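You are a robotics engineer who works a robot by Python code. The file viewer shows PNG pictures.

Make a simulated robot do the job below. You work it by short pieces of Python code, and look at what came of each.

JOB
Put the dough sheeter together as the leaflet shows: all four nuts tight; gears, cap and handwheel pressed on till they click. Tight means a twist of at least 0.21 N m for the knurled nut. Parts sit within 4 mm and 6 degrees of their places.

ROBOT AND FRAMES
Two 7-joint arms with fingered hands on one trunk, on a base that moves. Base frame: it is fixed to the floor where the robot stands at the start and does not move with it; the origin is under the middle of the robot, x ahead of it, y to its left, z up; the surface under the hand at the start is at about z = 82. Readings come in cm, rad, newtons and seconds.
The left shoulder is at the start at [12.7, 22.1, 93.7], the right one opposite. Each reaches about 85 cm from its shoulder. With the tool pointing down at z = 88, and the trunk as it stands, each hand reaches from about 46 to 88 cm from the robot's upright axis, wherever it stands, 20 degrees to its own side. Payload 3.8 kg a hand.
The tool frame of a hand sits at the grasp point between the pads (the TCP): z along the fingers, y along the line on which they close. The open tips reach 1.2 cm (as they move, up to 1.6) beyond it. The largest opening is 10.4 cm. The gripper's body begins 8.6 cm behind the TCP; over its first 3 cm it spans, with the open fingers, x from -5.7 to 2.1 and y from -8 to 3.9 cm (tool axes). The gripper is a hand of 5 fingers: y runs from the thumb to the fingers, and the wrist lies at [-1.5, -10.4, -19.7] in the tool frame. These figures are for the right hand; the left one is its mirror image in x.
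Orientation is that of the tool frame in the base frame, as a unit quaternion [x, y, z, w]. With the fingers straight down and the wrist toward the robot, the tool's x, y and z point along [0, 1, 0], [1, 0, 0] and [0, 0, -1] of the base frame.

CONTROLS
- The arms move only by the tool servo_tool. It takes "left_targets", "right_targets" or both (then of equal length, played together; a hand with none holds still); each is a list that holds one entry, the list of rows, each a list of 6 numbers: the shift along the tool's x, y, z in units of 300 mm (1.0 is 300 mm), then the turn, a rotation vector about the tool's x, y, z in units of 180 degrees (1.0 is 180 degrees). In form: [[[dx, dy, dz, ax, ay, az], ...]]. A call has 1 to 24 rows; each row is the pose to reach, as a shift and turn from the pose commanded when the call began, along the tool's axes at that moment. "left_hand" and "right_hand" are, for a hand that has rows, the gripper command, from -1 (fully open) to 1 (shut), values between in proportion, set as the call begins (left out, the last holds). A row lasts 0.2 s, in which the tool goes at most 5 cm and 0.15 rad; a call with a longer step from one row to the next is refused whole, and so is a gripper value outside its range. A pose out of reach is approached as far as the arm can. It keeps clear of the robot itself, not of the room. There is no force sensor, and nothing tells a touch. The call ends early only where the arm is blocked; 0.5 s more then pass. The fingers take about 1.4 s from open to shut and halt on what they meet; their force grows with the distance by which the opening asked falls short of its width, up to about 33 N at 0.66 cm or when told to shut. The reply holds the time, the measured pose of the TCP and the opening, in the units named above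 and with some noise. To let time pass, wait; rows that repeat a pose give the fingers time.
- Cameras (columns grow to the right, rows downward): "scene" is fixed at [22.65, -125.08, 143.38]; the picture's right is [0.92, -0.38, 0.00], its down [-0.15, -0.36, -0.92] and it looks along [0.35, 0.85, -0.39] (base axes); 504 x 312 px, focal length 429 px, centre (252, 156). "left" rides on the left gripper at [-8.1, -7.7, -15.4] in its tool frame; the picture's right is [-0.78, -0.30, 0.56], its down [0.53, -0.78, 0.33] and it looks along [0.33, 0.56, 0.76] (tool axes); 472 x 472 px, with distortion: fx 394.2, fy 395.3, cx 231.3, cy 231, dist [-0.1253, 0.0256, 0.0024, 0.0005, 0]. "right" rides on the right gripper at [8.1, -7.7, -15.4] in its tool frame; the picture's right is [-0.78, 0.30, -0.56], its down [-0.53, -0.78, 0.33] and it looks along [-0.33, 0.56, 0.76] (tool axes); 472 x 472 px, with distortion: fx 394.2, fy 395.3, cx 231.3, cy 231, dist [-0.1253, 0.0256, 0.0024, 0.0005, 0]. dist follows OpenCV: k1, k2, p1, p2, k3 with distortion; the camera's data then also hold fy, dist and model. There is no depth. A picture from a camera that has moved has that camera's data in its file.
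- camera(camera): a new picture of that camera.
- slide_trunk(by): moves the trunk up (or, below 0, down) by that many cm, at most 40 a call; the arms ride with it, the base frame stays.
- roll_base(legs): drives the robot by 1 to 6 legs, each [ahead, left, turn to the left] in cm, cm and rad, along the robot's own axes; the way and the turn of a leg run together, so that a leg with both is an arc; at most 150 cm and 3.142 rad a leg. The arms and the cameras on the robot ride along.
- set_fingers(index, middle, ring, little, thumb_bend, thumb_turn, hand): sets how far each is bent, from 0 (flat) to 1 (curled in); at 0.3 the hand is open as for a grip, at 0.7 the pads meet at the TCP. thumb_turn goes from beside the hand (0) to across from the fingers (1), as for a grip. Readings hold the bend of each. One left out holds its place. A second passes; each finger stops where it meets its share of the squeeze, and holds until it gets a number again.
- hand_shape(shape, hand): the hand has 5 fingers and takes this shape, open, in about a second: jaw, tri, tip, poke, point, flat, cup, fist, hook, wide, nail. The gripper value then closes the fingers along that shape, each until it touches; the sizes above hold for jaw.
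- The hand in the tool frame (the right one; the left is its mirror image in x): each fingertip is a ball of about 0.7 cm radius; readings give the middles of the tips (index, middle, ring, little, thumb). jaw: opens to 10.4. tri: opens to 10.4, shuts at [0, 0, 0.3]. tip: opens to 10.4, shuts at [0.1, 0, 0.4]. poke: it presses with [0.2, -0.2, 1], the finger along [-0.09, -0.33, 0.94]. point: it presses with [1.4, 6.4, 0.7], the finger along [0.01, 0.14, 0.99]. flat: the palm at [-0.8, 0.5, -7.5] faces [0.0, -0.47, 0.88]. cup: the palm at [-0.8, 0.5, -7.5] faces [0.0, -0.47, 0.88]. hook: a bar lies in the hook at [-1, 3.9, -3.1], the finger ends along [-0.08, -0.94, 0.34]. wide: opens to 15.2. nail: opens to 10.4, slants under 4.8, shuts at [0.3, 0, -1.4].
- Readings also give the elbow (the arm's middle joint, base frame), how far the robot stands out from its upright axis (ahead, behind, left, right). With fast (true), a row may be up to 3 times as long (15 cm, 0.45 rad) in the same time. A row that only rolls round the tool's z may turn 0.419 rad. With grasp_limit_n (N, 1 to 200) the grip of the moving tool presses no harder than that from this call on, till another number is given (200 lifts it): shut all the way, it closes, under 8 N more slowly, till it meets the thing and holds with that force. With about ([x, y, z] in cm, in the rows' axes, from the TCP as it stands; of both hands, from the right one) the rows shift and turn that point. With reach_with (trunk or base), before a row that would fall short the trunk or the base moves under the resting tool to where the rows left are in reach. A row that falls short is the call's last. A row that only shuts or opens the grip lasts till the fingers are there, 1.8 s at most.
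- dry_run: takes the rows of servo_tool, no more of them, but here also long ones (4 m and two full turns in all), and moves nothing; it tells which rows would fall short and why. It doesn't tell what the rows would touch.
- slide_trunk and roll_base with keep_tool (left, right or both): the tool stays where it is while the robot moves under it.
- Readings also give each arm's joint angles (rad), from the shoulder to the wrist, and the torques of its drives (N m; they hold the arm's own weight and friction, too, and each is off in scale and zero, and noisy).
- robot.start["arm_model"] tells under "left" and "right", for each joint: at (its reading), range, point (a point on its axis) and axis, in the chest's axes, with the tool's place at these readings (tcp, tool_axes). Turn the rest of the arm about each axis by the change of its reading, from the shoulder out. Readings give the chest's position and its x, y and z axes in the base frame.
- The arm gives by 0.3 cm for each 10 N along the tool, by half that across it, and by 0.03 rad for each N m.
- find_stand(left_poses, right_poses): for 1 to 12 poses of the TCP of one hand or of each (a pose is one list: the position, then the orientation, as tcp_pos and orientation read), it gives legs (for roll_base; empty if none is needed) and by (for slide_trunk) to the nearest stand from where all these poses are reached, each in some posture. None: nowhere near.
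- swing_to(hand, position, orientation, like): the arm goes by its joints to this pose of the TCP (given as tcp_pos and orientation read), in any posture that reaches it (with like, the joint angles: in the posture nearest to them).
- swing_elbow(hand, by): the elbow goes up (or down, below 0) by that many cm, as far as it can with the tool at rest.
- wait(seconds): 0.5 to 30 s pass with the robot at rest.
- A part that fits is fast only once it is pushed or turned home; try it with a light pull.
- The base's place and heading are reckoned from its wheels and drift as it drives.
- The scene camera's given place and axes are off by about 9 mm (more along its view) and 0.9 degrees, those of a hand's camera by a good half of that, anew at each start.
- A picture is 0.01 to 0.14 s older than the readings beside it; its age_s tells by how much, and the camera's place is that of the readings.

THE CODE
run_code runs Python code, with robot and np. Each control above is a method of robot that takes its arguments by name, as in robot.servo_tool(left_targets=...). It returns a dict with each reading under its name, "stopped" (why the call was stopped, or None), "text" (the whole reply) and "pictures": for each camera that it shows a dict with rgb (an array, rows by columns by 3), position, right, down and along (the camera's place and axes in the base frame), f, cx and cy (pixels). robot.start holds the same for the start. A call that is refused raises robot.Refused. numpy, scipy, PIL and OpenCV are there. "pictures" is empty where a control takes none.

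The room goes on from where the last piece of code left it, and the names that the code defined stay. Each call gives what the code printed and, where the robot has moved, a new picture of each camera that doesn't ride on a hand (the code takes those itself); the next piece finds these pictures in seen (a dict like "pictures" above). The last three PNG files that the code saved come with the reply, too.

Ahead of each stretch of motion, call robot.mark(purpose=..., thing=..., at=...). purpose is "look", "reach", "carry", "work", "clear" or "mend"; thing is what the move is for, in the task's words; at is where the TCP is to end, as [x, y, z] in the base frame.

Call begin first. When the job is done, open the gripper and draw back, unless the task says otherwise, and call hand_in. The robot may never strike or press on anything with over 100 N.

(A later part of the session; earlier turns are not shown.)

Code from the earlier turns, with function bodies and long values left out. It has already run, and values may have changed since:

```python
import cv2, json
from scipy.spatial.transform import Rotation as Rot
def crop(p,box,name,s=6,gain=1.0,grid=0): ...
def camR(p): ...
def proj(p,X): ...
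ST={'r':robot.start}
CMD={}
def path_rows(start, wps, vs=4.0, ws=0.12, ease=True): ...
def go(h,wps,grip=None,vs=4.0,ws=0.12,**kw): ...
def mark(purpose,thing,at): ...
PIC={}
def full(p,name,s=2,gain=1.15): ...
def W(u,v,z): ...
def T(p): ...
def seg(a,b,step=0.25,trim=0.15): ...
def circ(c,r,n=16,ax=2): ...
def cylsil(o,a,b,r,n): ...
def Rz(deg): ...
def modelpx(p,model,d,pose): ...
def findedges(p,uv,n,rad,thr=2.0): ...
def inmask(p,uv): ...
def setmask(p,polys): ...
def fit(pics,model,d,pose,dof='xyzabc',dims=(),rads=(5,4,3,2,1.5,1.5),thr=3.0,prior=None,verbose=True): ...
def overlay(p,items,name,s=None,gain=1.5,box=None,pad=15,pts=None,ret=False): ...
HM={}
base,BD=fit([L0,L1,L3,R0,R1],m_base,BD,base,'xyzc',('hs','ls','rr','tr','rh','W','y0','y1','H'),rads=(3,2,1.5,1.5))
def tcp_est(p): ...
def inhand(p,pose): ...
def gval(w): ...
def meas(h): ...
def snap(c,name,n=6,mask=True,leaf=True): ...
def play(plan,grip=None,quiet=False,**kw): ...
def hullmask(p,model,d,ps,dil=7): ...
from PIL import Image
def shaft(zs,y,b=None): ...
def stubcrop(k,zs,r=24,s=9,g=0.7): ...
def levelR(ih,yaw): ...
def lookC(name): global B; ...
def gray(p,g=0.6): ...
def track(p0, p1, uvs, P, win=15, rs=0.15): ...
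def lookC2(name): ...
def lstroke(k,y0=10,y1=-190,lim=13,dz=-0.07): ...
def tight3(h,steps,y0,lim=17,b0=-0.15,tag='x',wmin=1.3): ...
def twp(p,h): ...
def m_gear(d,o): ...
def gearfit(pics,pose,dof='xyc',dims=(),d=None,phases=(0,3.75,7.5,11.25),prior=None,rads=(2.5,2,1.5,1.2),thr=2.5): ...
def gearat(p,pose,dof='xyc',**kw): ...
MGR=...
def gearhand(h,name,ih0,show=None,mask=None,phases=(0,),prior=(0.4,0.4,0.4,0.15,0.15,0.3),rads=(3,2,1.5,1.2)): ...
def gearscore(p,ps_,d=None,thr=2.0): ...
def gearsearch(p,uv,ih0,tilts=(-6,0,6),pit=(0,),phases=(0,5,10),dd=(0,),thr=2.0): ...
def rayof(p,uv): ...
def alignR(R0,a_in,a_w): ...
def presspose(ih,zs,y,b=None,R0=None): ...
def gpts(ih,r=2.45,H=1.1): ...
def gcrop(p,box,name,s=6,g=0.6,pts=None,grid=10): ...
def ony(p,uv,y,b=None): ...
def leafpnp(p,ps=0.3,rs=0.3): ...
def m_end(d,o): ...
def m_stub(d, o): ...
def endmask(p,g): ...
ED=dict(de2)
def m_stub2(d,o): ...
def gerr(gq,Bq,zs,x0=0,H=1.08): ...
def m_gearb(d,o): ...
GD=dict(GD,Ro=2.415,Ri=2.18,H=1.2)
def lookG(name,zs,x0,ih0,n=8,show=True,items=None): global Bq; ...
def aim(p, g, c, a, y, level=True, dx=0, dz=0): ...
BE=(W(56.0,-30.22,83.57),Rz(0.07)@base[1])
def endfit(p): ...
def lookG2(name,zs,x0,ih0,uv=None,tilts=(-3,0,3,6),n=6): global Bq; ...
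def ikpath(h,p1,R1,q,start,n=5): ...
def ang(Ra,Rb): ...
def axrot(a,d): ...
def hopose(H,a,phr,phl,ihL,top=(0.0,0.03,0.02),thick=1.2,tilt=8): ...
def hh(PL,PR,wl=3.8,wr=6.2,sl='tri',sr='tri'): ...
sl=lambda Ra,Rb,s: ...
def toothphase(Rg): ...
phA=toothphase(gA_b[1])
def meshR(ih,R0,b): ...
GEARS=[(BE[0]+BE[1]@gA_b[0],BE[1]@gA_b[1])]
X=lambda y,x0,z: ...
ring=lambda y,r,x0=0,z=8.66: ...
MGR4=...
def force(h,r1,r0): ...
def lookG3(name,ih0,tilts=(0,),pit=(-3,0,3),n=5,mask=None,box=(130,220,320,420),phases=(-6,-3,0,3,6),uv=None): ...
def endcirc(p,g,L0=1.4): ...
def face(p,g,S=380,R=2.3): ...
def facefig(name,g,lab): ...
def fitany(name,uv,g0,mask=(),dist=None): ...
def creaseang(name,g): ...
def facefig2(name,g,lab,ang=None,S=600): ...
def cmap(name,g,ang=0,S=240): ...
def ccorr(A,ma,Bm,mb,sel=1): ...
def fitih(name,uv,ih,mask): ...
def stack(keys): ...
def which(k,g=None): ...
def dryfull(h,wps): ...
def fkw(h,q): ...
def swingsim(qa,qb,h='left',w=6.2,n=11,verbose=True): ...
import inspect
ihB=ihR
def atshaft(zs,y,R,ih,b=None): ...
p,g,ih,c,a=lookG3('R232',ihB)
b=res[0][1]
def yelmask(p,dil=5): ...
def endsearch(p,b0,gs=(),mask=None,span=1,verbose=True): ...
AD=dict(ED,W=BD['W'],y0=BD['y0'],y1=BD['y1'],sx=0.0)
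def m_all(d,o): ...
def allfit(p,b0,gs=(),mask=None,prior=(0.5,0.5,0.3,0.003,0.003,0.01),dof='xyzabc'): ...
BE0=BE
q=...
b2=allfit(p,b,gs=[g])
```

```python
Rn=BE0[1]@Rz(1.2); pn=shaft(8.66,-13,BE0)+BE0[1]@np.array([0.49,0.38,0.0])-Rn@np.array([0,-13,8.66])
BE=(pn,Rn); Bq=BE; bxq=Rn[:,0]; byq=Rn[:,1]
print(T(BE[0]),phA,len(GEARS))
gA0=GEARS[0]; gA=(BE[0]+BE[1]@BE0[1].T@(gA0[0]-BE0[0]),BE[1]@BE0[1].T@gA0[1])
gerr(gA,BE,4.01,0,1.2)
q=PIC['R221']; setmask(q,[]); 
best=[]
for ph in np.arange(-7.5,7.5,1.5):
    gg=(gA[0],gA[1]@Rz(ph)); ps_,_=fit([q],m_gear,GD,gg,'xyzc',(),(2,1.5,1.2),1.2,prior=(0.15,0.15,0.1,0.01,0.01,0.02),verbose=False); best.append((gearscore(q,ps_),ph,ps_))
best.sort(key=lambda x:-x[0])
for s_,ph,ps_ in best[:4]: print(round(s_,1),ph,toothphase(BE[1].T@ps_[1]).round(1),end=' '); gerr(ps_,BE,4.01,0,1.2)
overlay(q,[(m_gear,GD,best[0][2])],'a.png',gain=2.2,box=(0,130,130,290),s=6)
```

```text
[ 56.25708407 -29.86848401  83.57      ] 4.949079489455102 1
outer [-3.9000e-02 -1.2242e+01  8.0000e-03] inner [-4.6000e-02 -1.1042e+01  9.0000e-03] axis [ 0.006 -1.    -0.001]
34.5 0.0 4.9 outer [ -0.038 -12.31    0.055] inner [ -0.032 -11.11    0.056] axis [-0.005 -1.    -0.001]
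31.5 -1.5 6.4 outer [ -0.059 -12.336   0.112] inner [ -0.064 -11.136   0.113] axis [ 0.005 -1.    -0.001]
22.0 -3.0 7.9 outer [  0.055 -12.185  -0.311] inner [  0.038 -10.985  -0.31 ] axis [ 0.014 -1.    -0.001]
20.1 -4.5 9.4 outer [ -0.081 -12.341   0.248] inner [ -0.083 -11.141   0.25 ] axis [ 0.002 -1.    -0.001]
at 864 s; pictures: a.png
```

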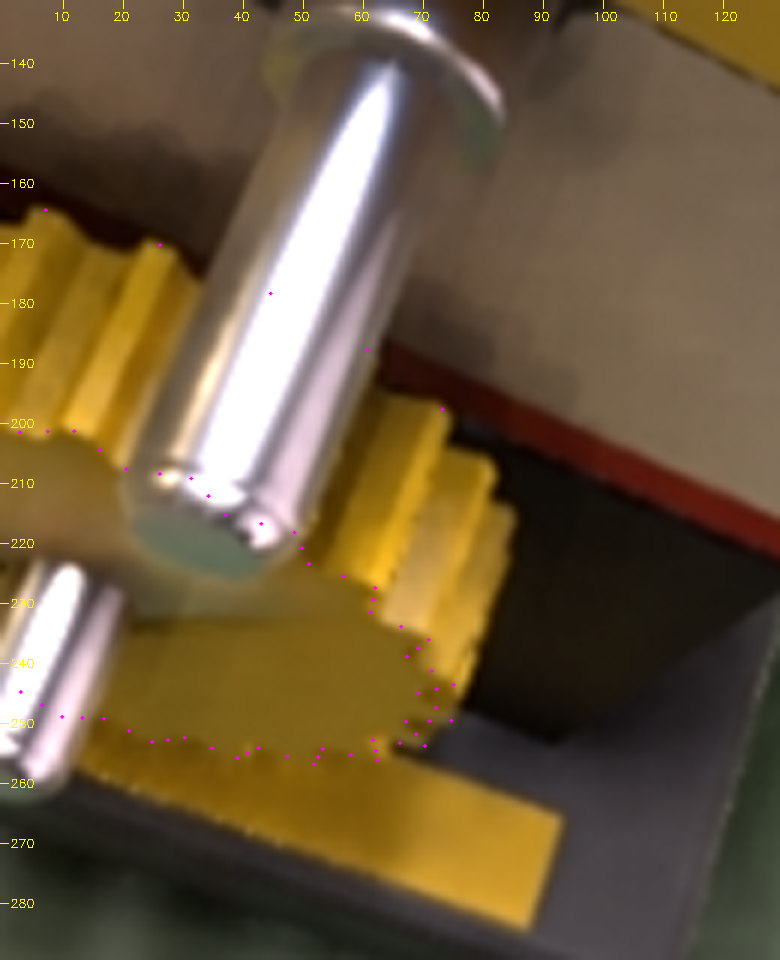

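```python
GEARS[0]=gA
c,a=gerr(g,BE,8.66,0,1.2)
P1=aim(p,g,c,a,-15.1,level=True,dz=0.05)
print(BE[1].T@(P1[0]-CMD['right'][0]))
mark('work','gear',P1[0]+byq*3.2)
go('right',[P1],vs=0.6)
rd0=ST['r']
p,g,ih,c,a=lookG3('R233',ih,pit=(0,),phases=(0,))
b2=allfit(p,BE,gs=[g]); gerr(g,b2,8.66,0,1.2)
overlay(p,[(m_all,AD,b2),(m_gear,GD,g)],'b.png',gain=1.8,box=(70,220,320,470),s=4)
```

```text
outer [ -0.584 -16.73   -0.145] inner [ -0.554 -15.53   -0.157] axis [-0.025 -1.     0.01 ]
[0.58387491 1.62950587 0.19550524]
right uvz [ 54.94 -44.77  92.25] d [ 0.02  0.12 -0.2 ] drot [-0.2 -0.1 -0.2] yaw -5.9 z [ 0.1   0.99 -0.14] w 3.73 q [ 0.5   0.93 -0.54  1.66  2.38 -0.8   0.03] elb [ 10. -62.  97.] t 864.6
score 36.2 uvz [ 54.83 -44.91  92.39] yaw -5.40 zaxis [-0.094 -0.996  0.002] | pos [-0.01  0.01  0.  ] x [-0.247  0.968  0.046] z [-0.141  0.011 -0.99 ]
w 3.73 dev [ 0.    0.12 -0.2 ] [[0.82, 2.62, 0.42], [-0.91, 2.63, 0.44]] [0.01, -2.72, 0.25] F [0.1 0.2 0.8]
outer [ -0.117 -15.105   0.163] inner [ -0.109 -13.905   0.161] axis [-0.007 -1.     0.002]
phase 2.2
score 44 of 78 rot [-1.12  0.07  1.26] dstub [0.45 0.35 0.21]
outer [ -0.083 -15.076  -0.087] inner [ -0.073 -13.876  -0.065] axis [-0.008 -1.    -0.018]
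at 865 s; pictures: scene, a.png, b.png
```

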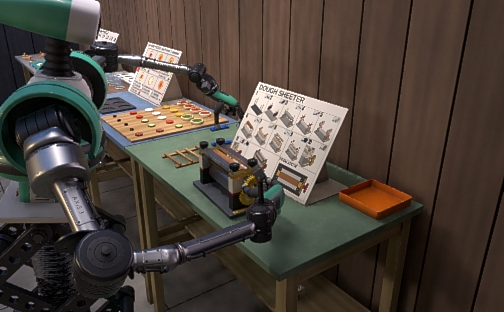

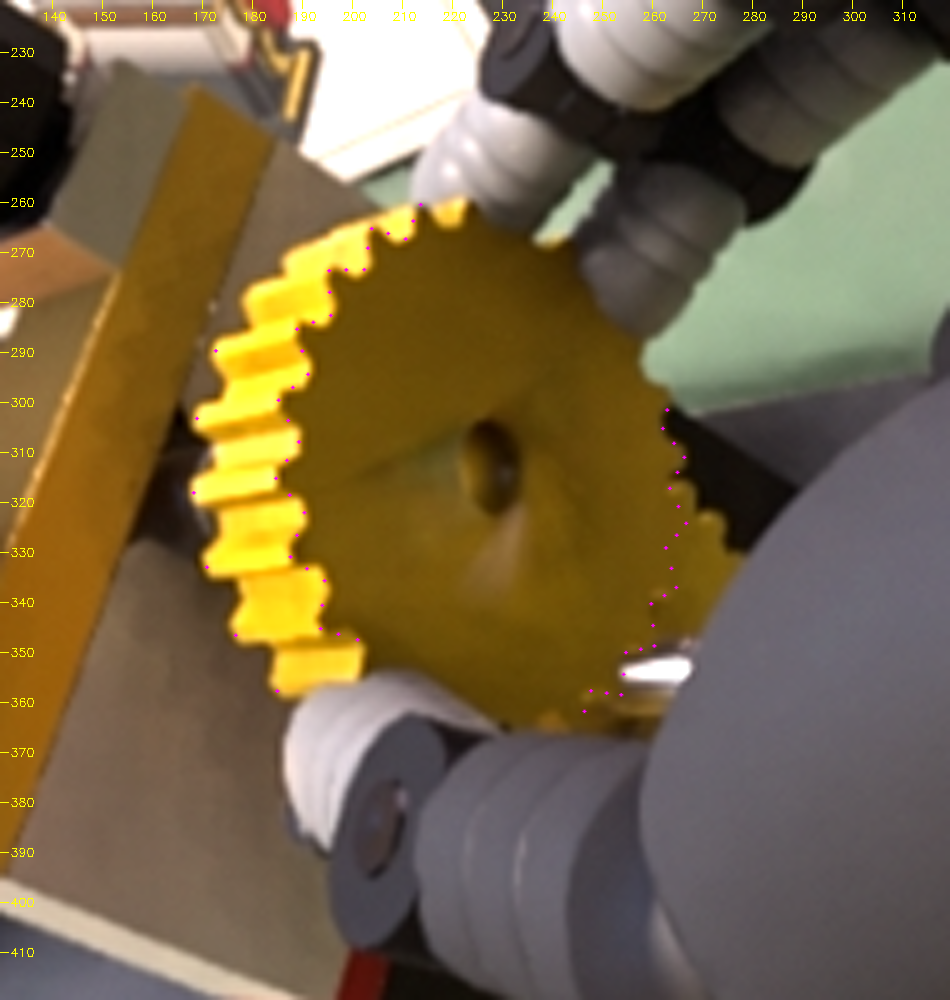

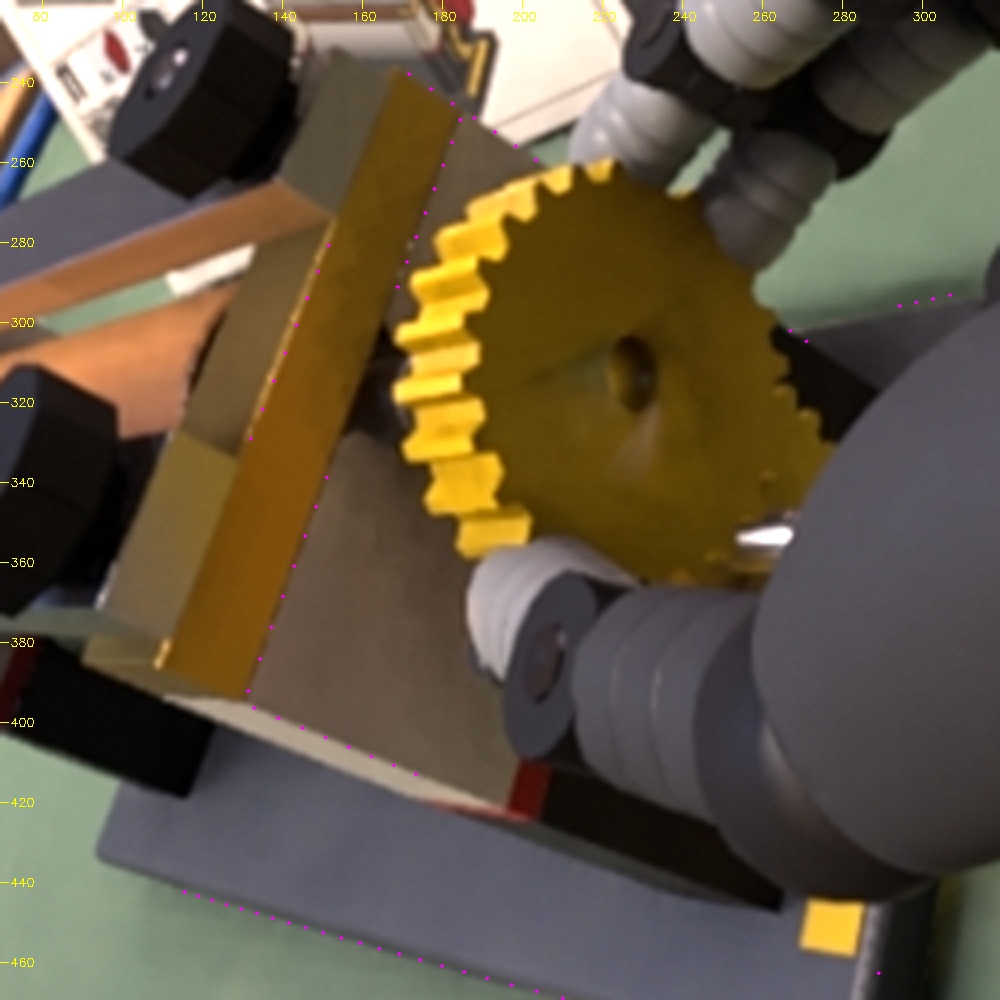

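```python
pc,Rc=CMD['right']; P1=(pc+BE[1]@np.array([0.07,0.1,0.08]),Rc)
go('right',[P1,(P1[0]+byq*1.0,Rc)],vs=0.25)
print('F',force('right',ST['r'],rd0))
p,g,ih,c,a=lookG3('R234',ih,pit=(0,),phases=(0,))
b2=allfit(p,BE,gs=[g]); gerr(g,b2,8.66,0,1.2)
```

```text
right uvz [ 54.92 -43.87  92.43] d [-0.18 -0.07 -0.1 ] drot [-0.3 -0.  -0.2] yaw -5.9 z [ 0.1   0.98 -0.14] w 3.57 q [ 0.5   0.92 -0.55  1.68  2.36 -0.78  0.05] elb [ 10. -61.  97.] t 866.1
F [-0.3  0.   0.2]
score 40.5 uvz [ 55.13 -43.93  92.44] yaw -5.12 zaxis [-0.088 -0.996  0.004] | pos [-0.09  0.03  0.01] x [-0.263  0.963  0.052] z [-0.139  0.016 -0.99 ]
w 3.57 dev [-0.17 -0.09 -0.1 ] [[0.78, 2.4, 0.31], [-0.81, 2.46, 0.46]] [0.0, -2.55, 0.31] F [-0.3  0.2  1. ]
outer [  0.093 -14.103   0.211] inner [  0.094 -12.903   0.207] axis [-0.001 -1.     0.004]
phase 3.3
score 37 of 67 rot [-0.78  0.12  1.32] dstub [0.54 0.32 0.22]
outer [  0.042 -14.044  -0.027] inner [  0.046 -12.844  -0.015] axis [-0.003 -1.    -0.01 ]
at 866 s; pictures: scene, a.png
```

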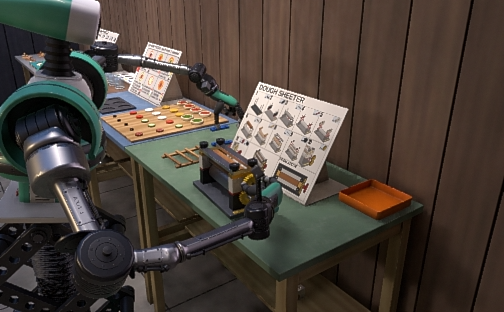

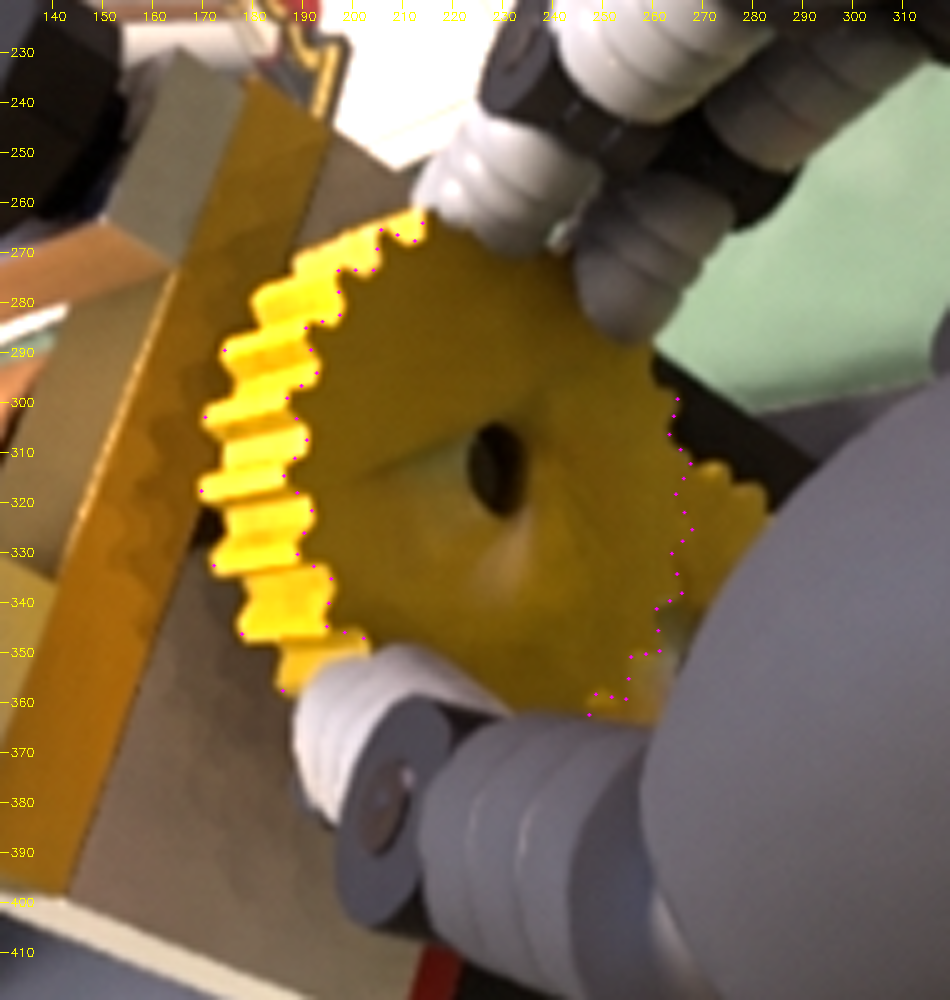

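```python
pc,Rc=CMD['right']
go('right',[(pc+byq*1.75,Rc)],vs=0.35)
print('F',force('right',ST['r'],rd0))
p,g,ih,c,a=lookG3('R235',ih,pit=(0,),phases=(0,))
print(endcirc(p,g)[0])
```

```text
right uvz [ 55.17 -41.93  92.4 ] d [-0.08  0.13 -0.13] drot [-0.2 -0.1 -0.2] yaw -5.9 z [ 0.1   0.99 -0.14] w 3.53 q [ 0.52  0.92 -0.59  1.72  2.35 -0.72  0.06] elb [ 10. -62.  97.] t 867.6
F [-1.7  0.9 -1. ]
score 43.6 uvz [ 55.2  -42.1   92.31] yaw -4.81 zaxis [-0.086 -0.996 -0.006] | pos [-0.14  0.01  0.01] x [-0.275  0.96   0.059] z [-0.149  0.018 -0.989]
w 3.53 dev [-0.09  0.12 -0.13] [[0.85, 2.28, 0.36], [-0.99, 2.37, 0.4]] [0.0, -2.55, 0.31] F [-1.8  1.  -0.2]
outer [ 1.0000e-02 -1.2275e+01  8.2000e-02] inner [ 9.0000e-03 -1.1075e+01  8.9000e-02] axis [ 0.001 -1.    -0.006]
phase 4.0
1.06
at 868 s; pictures: scene, a.png
```

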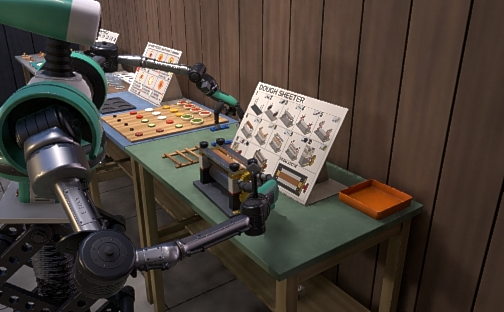

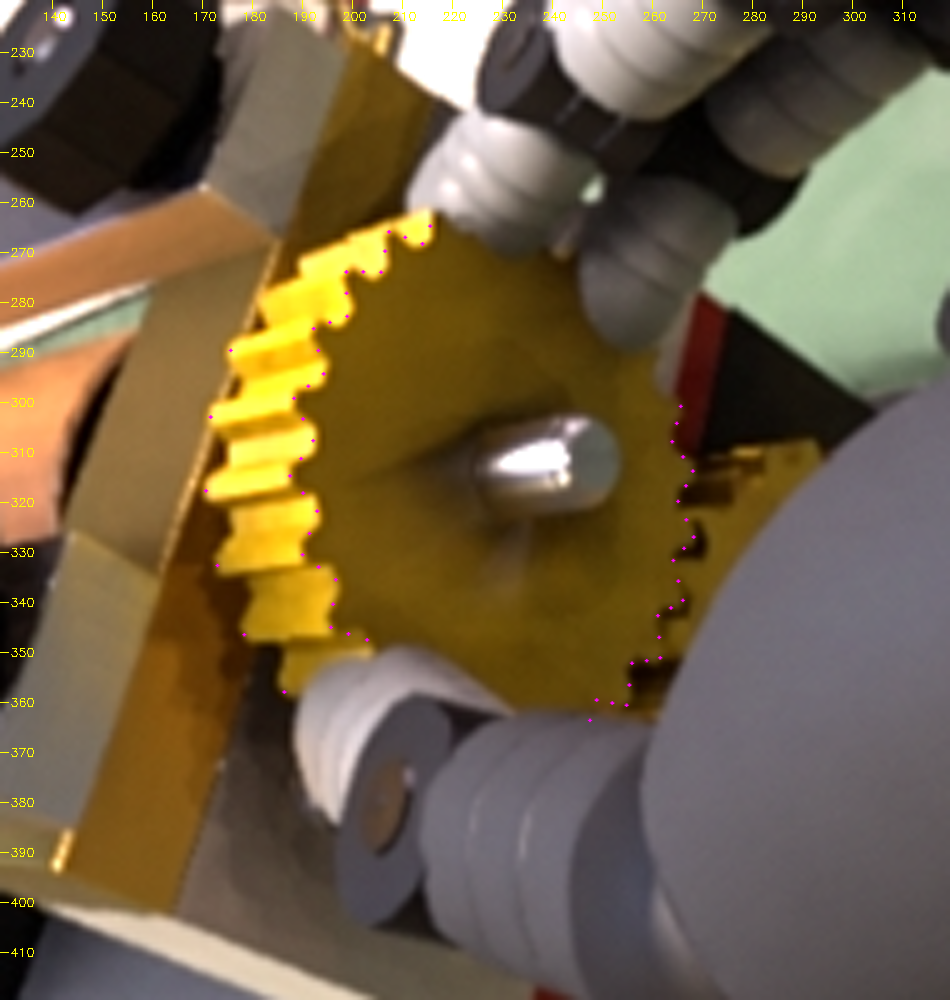

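```python
pc,Rc=CMD['right']; rd0=ST['r']
go('right',[(pc+byq*0.9,Rc),(pc+byq*0.9,Rc)],vs=0.25)
print('F',force('right',ST['r'],rd0),'dev',(BE[1].T@(meas('right')[0]-CMD['right'][0])).round(2))
p1=snap('right','R236',n=2,mask=False,leaf=False)
go('right',[(pc+byq*0.25,Rc)],vs=0.35)
print('F',force('right',ST['r'],rd0))
p,g,ih,c,a=lookG3('R237',ih,pit=(0,),phases=(0,))
print(endcirc(p,g)[0])
setmask(p1,MGR4); t,R=tcp_est(p1); g1,ih1=gearsearch(p1,np.array(proj(p1,t+R@ih[0])).ravel(),ih,tilts=(0,),pit=(0,),phases=(0,),thr=1.2); gerr(g1,BE,8.66,0,1.2); print(endcirc(p1,g1)[0])
overlay(p1,[(m_gear,GD,g1)],'b.png',gain=2.2,box=(130,220,320,420),s=5)
```

```text
right uvz [ 55.17 -41.81  92.46] d [-0.15 -0.65 -0.07] drot [-0.1 -0.1 -0.1] yaw -5.8 z [ 0.09  0.99 -0.14] w 3.53 q [ 0.52  0.92 -0.6   1.73  2.34 -0.71  0.07] elb [ 10. -61.  97.] t 869.1
F [ 1.4  7.3 -2.2] dev [-0.09 -0.66 -0.07]
right uvz [ 55.21 -41.69  92.62] d [-0.06  0.13  0.09] drot [-0.2  0.   0.1] yaw -5.6 z [ 0.09  0.99 -0.14] w 3.12 q [ 0.51  0.92 -0.59  1.72  2.35 -0.72  0.06] elb [ 10. -62.  97.] t 870.2
F [3.4 0.4 0.2]
score 41.6 uvz [ 55.1  -41.81  92.33] yaw -5.00 zaxis [-0.089 -0.996 -0.004] | pos [-0.1  -0.   -0.01] x [-0.287  0.957  0.05 ] z [-0.146  0.007 -0.989]
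w 3.12 dev [-0.07  0.12  0.09] [[0.78, 2.31, 0.43], [-0.99, 2.37, 0.4]] [0.03, -2.5, 0.47] F [ 1.6  1.4 -0. ]
outer [ -0.115 -11.998   0.095] inner [ -0.113 -10.798   0.101] axis [-0.002 -1.    -0.004]
phase 4.7
1.22
score 41.7 uvz [ 55.26 -41.9   92.27] yaw -4.78 zaxis [-0.086 -0.996 -0.007] | pos [-0.14 -0.03 -0.08] x [-0.287  0.956  0.059] z [-0.148  0.017 -0.989]
outer [  0.049 -12.071   0.043] inner [  0.048 -10.871   0.052] axis [ 0.001 -1.    -0.007]
1.22
at 870 s; pictures: scene, a.png, b.png
```

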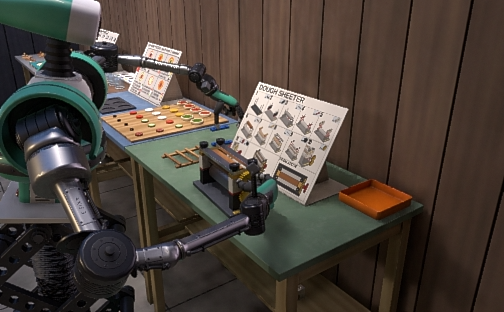

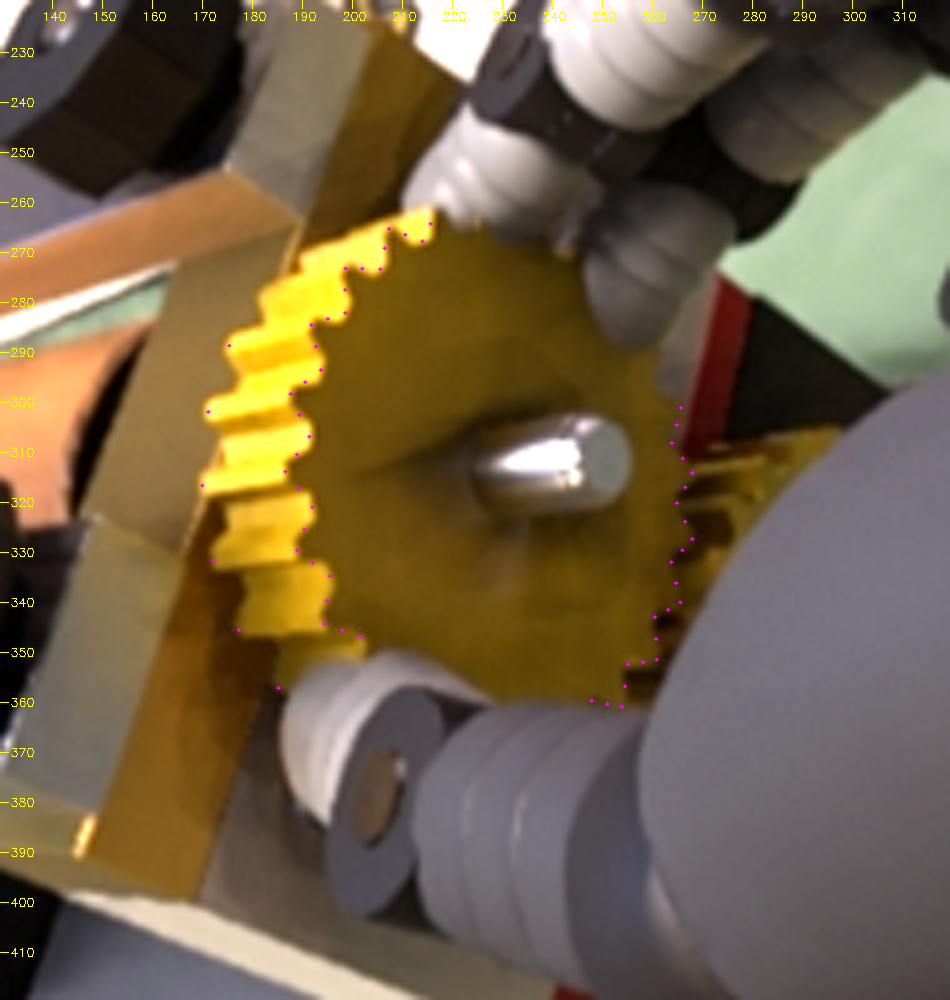

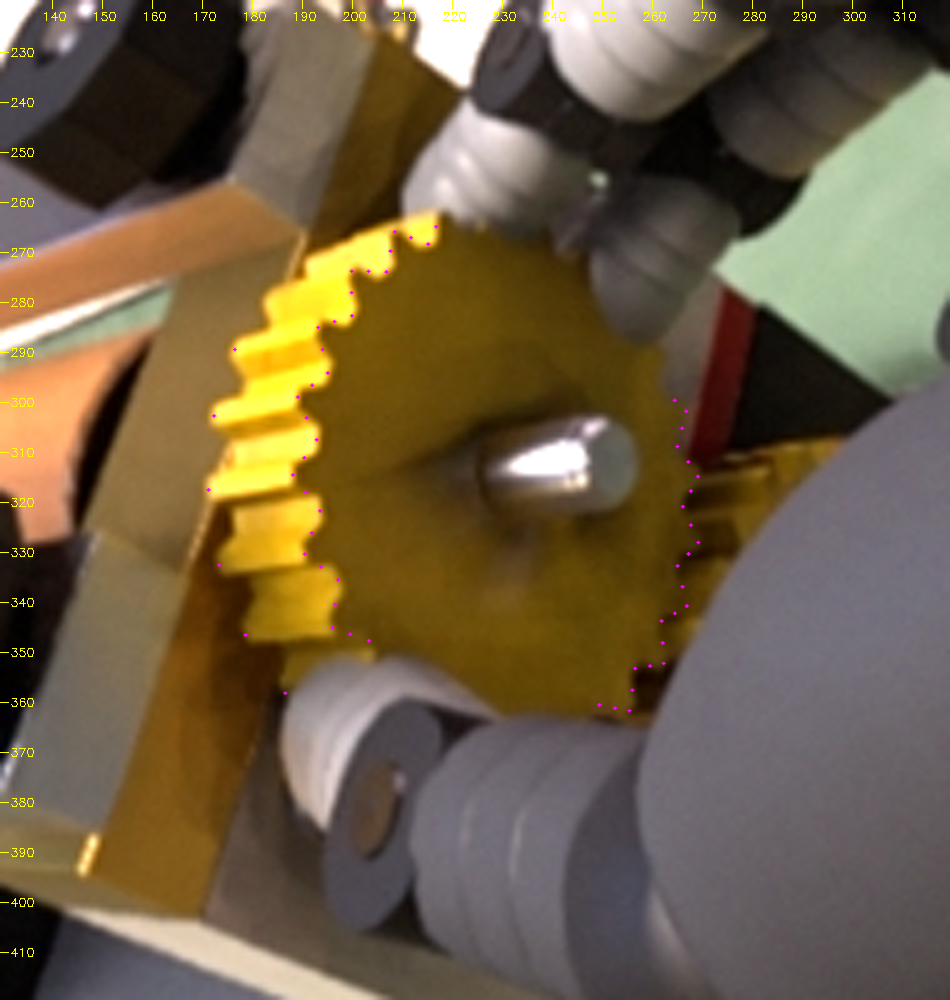

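```python
pc,Rc=CMD['right']; pH=pc.copy()
go('right',[(pc-byq*0.8,Rc)],vs=0.25)
print('F',force('right',ST['r'],rd0),'dev',(BE[1].T@(meas('right')[0]-CMD['right'][0])).round(2))
p,g,ih,c,a=lookG3('R238',ih,pit=(0,),phases=(0,),n=3)
print(endcirc(p,g)[0])
```

```text
right uvz [ 55.19 -42.47  92.49] d [-0.01  0.14 -0.04] drot [-0.2 -0.1  0.1] yaw -5.6 z [ 0.09  0.99 -0.14] w 3.08 q [ 0.52  0.92 -0.58  1.7   2.35 -0.74  0.06] elb [ 10. -61.  97.] t 871.3
F [ 0.1 -3.5  0.6] dev [-0.02  0.14 -0.04]
score 11.0 uvz [ 55.08 -42.75  92.63] yaw -1.29 zaxis [-0.018 -1.     0.012] | pos [ 0.08 -0.08 -0.35] x [-0.297  0.948  0.114] z [-0.126  0.079 -0.989]
w 3.08 dev [-0.03  0.14 -0.04] [[0.78, 2.31, 0.43], [-0.91, 2.35, 0.47]] [0.0, -2.64, 0.42] F [-1.7 -2.5  0.4]
outer [ -0.051 -12.934   0.397] inner [ -0.133 -11.737   0.383] axis [ 0.069 -0.998  0.012]
phase 5.8
1.36
at 871 s; pictures: scene, a.png
```

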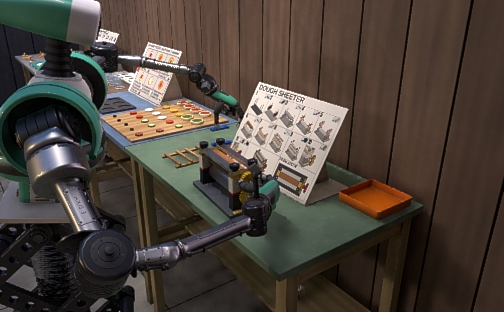

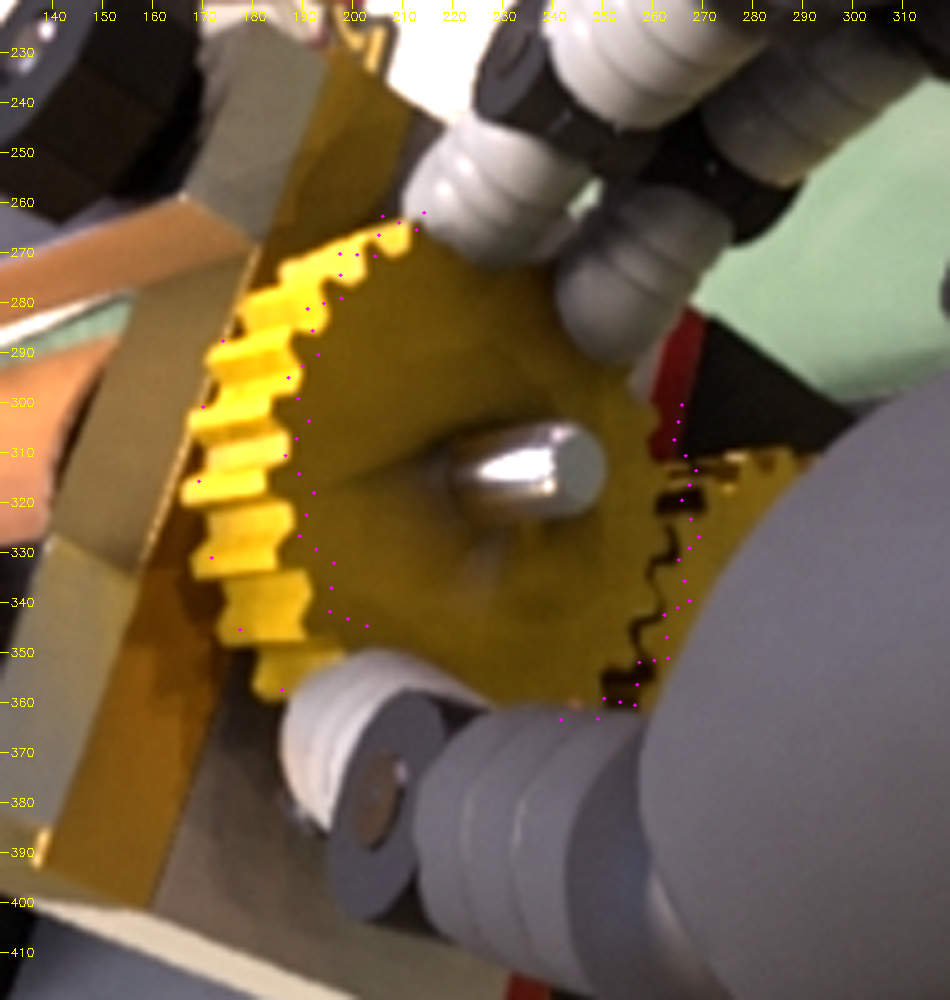

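```python
g,ih=gearsearch(p,(223,313.5),(np.array([-0.1,0,0.3]),ih1[1]),tilts=(0,),pit=(0,),phases=(-2,0,2),thr=1.2)
gerr(g,BE,8.66,0,1.2); print(endcirc(p,g)[0], toothphase(BE[1].T@g[1]))
overlay(p,[(m_gear,GD,g)],'a.png',gain=2.2,box=(130,220,320,420),s=5)
```

```text
score 20.4 uvz [ 55.34 -41.86  92.3 ] yaw -6.74 zaxis [-0.082 -0.993  0.088] | pos [-0.1  0.1  0.6] x [-0.324  0.946  0.028] z [-0.054  0.011 -0.998]
outer [  0.127 -12.028   0.074] inner [  0.122 -10.833  -0.031] axis [ 0.004 -0.996  0.088]
1.5 6.7079525650808876
at 871 s; pictures: a.png
```

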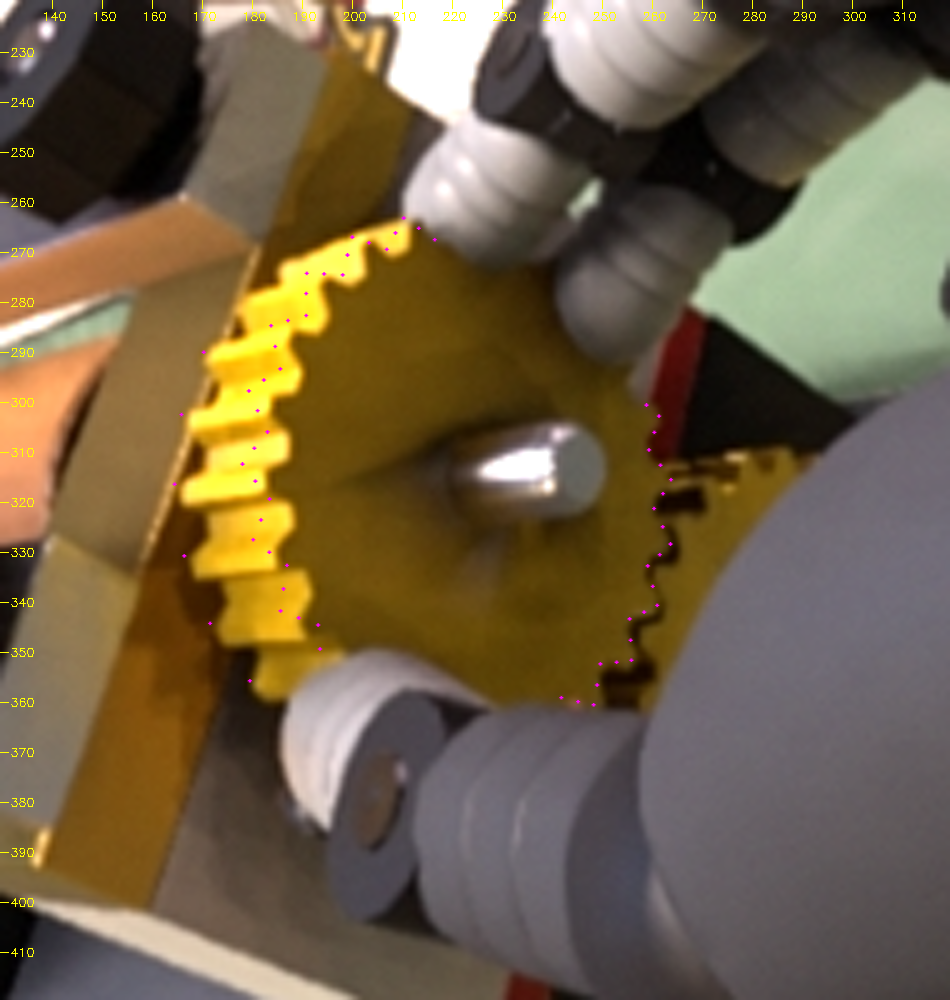

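```python
g,ih=gearsearch(p,(225.5,314),(np.array([-0.1,0,0.25]),ih1[1]),tilts=(0,),pit=(0,),phases=(-3,-1.5,0,1.5),dd=(-0.2,0,0.2),thr=1.2)
gerr(g,BE,8.66,0,1.2); print(endcirc(p,g)[0], toothphase(BE[1].T@g[1]))
overlay(p,[(m_gear,GD,g)],'a.png',gain=2.2,box=(130,220,320,420),s=5)
ims=[]
for k,(x0,y0) in (('R235',(166,280)),('R237',(165,279)),('R238',(161,281))):
    crop(PIC[k],(x0,y0,x0+105,y0+70),'t.png',s=7,gain=2.0); ims.append(np.array(Image.open('t.png')))
Image.fromarray(np.vstack(ims)).save('b.png')
```

```text
score 48.2 uvz [ 55.18 -42.12  92.36] yaw -4.85 zaxis [-0.088 -0.996 -0.009] | pos [-0.09 -0.03  0.32] x [-0.284  0.957  0.053] z [-0.15   0.011 -0.989]
outer [-1.0000e-02 -1.2297e+01  1.3200e-01] inner [-1.0000e-02 -1.1097e+01  1.4200e-01] axis [-0.001 -1.    -0.009]
1.24 4.520023006026577
at 871 s; pictures: a.png, t.png, b.png
```

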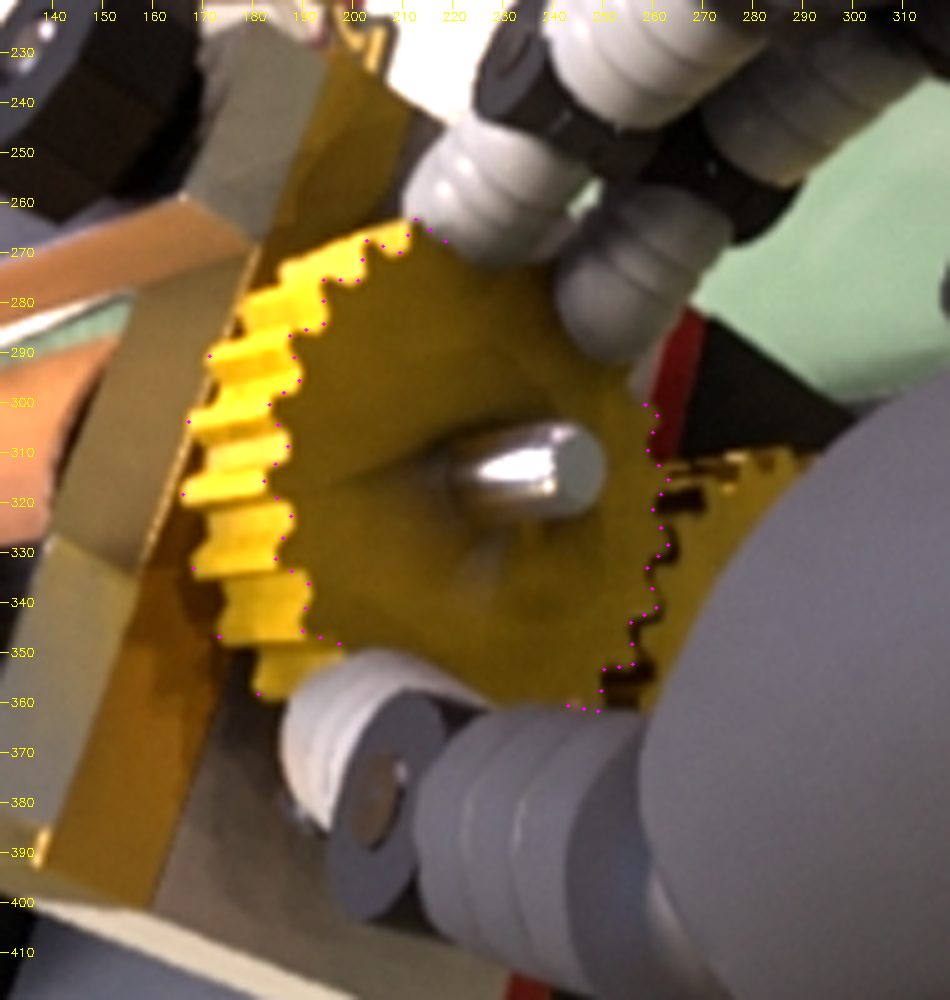

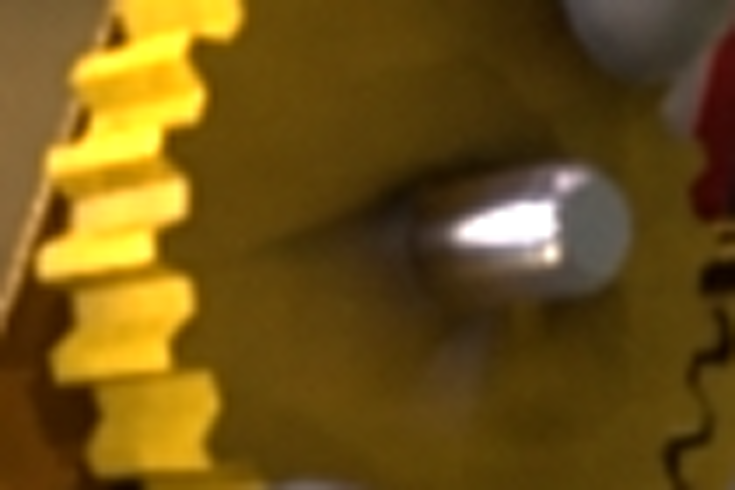

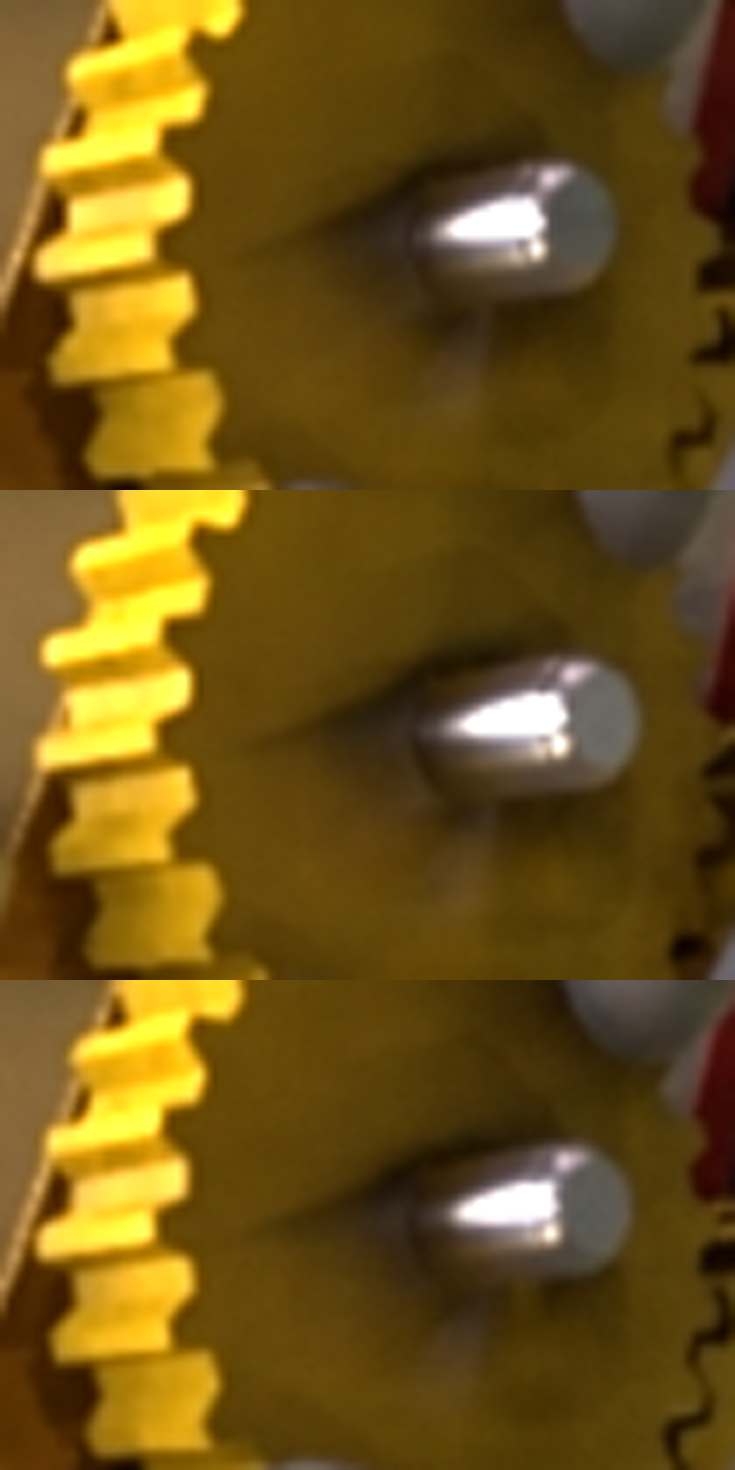

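```python
pc,Rc=CMD['right']; GEARS.append(g)
mark('clear','gear',pc-byq*4)
play({'right':[(pc,Rc)]*3+path_rows((pc,Rc),[(pc-byq*4,Rc)],1.0,0.1)},{'right':gval(5.6)},grasp_limit_n=200)
p=snap('right','R239',n=5,mask=False,leaf=False); full(p,'b.png',gain=1.6)
b2=allfit(p,BE,gs=GEARS,mask=MGR)
setmask(p,MGR)
for k,(gg,zs) in enumerate(zip(GEARS,(4.01,8.66))):
    g2,_=gearsearch(p,np.array(proj(p,gg[0])).ravel(),inhand(p,gg),tilts=(0,),phases=(-2,0,2),dd=(-0.15,0,0.15),thr=1.2); gerr(g2,b2,zs,0,1.2); print(endcirc(p,g2)[0],toothphase(BE[1].T@g2[1]))
crop(p,(110,230,300,420),'a.png',s=5,gain=2.0)
```

```text
right uvz [ 54.72 -46.68  92.63] d [-0.13 -0.09  0.1 ] drot [-0.2  0.   0.1] yaw -5.6 z [ 0.09  0.99 -0.14] w 5.53 q [ 0.51  0.94 -0.52  1.61  2.4  -0.86  0.02] elb [ 10. -62.  98.] t 874.2
score 59 of 94 rot [-0.24 -0.16  0.89] dstub [0.39 0.48 0.14]
score 38.8 uvz [ 55.   -42.23  87.8 ] yaw -5.16 zaxis [-0.09  -0.996  0.001] | pos [-4.18  0.08  5.12] x [-0.037  0.999  0.013] z [-0.141  0.008 -0.99 ]
outer [ -0.097 -12.505   0.085] inner [ -0.1   -11.305   0.088] axis [ 0.002 -1.    -0.003]
1.24 5.009841560877987
score 76.6 uvz [ 55.15 -42.14  92.39] yaw -4.68 zaxis [-0.083 -0.997 -0.004] | pos [ 0.38 -0.    4.58] x [-0.283  0.958  0.056] z [-0.146  0.015 -0.989]
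outer [  0.056 -12.414   0.023] inner [  0.045 -11.215   0.033] axis [ 0.009 -1.    -0.008]
1.24 4.548683970308744
at 874 s; pictures: scene, b.png, a.png
```

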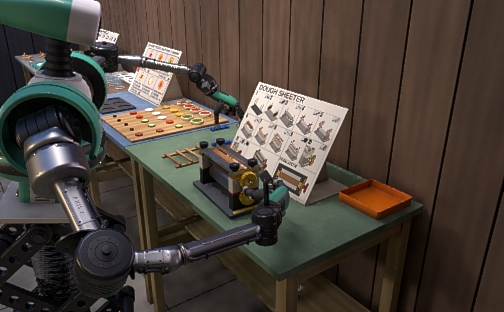

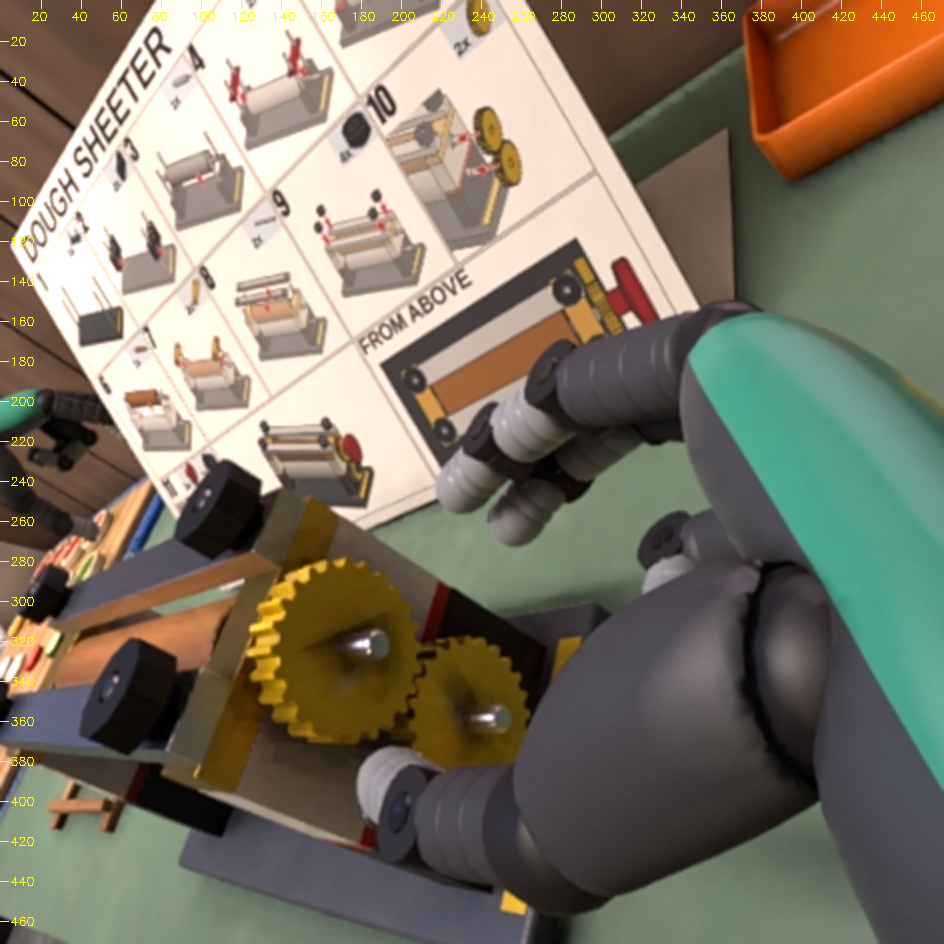

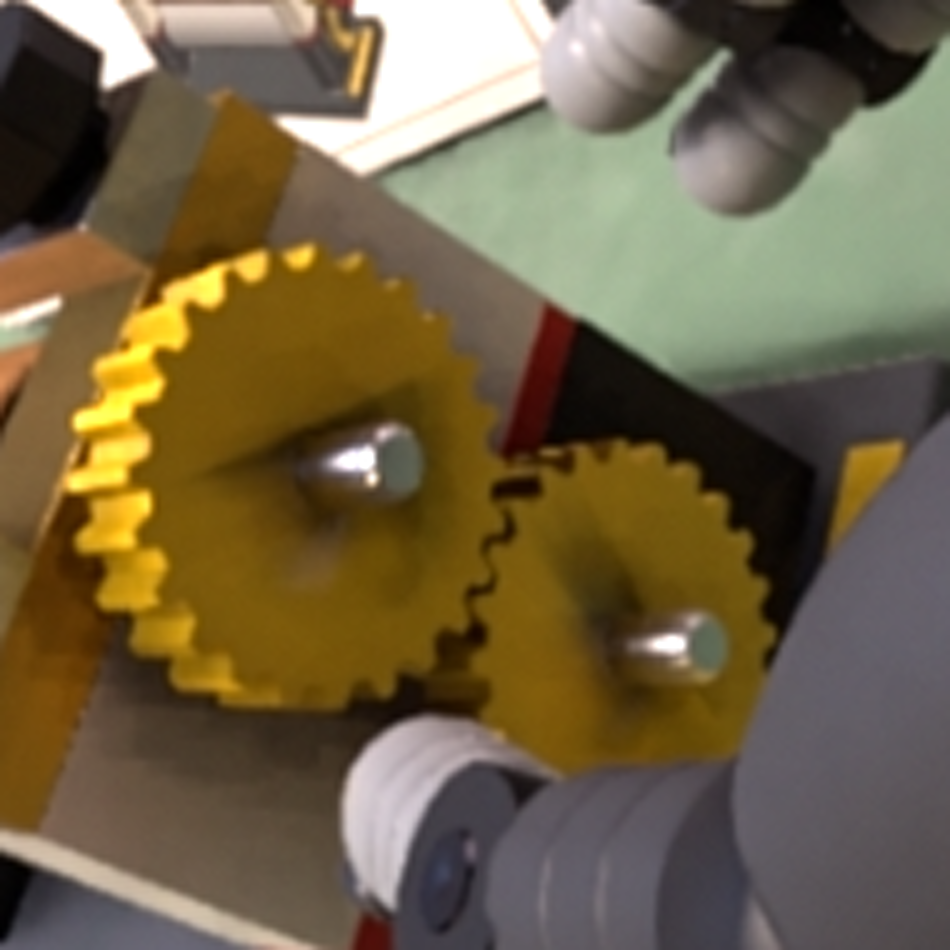

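```python
pl_=snap('left','L240',n=5,mask=False,leaf=False); full(pl_,'a.png',gain=1.4)
capc=W(66.5,-25.5,83.3)
vis=[]
for k,q in PIC.items():
    if q['cam']=='scene': continue
    try:
        cpos=np.array(q['position']); d=np.linalg.norm(cpos-capc); uv=np.array(proj(q,capc)).ravel()
        if (capc-cpos)@camR(q)[:,2]>0.75*d and 10<uv[0]<462 and 10<uv[1]<462 and not HM[q['cam']] is None: vis.append((round(d,1),k,uv.round(0)))
    except Exception as e: pass
vis.sort(key=lambda x:x[0]); print(len(vis))
tiles=[]
for d,k,uv in vis[:48]:
    x0=int(np.clip(uv[0]-25,0,422)); y0=int(np.clip(uv[1]-25,0,422)); a_=cv2.resize(np.clip(np.asarray(PIC[k]['rgb'],np.float32)[y0:y0+50,x0:x0+50]*1.8,0,255).astype(np.uint8),None,fx=3,fy=3,interpolation=cv2.INTER_CUBIC); cv2.putText(a_,k,(2,12),0,0.45,(255,255,0),1); tiles.append(a_)
while len(tiles)%8: tiles.append(np.zeros_like(tiles[0]))
Image.fromarray(np.vstack([np.hstack(tiles[i:i+8]) for i in range(0,len(tiles),8)])).save('b.png')
full(PIC['L222'],'c.png',gain=1.5)
```

```text
256
at 874 s; pictures: a.png, b.png, c.png
```

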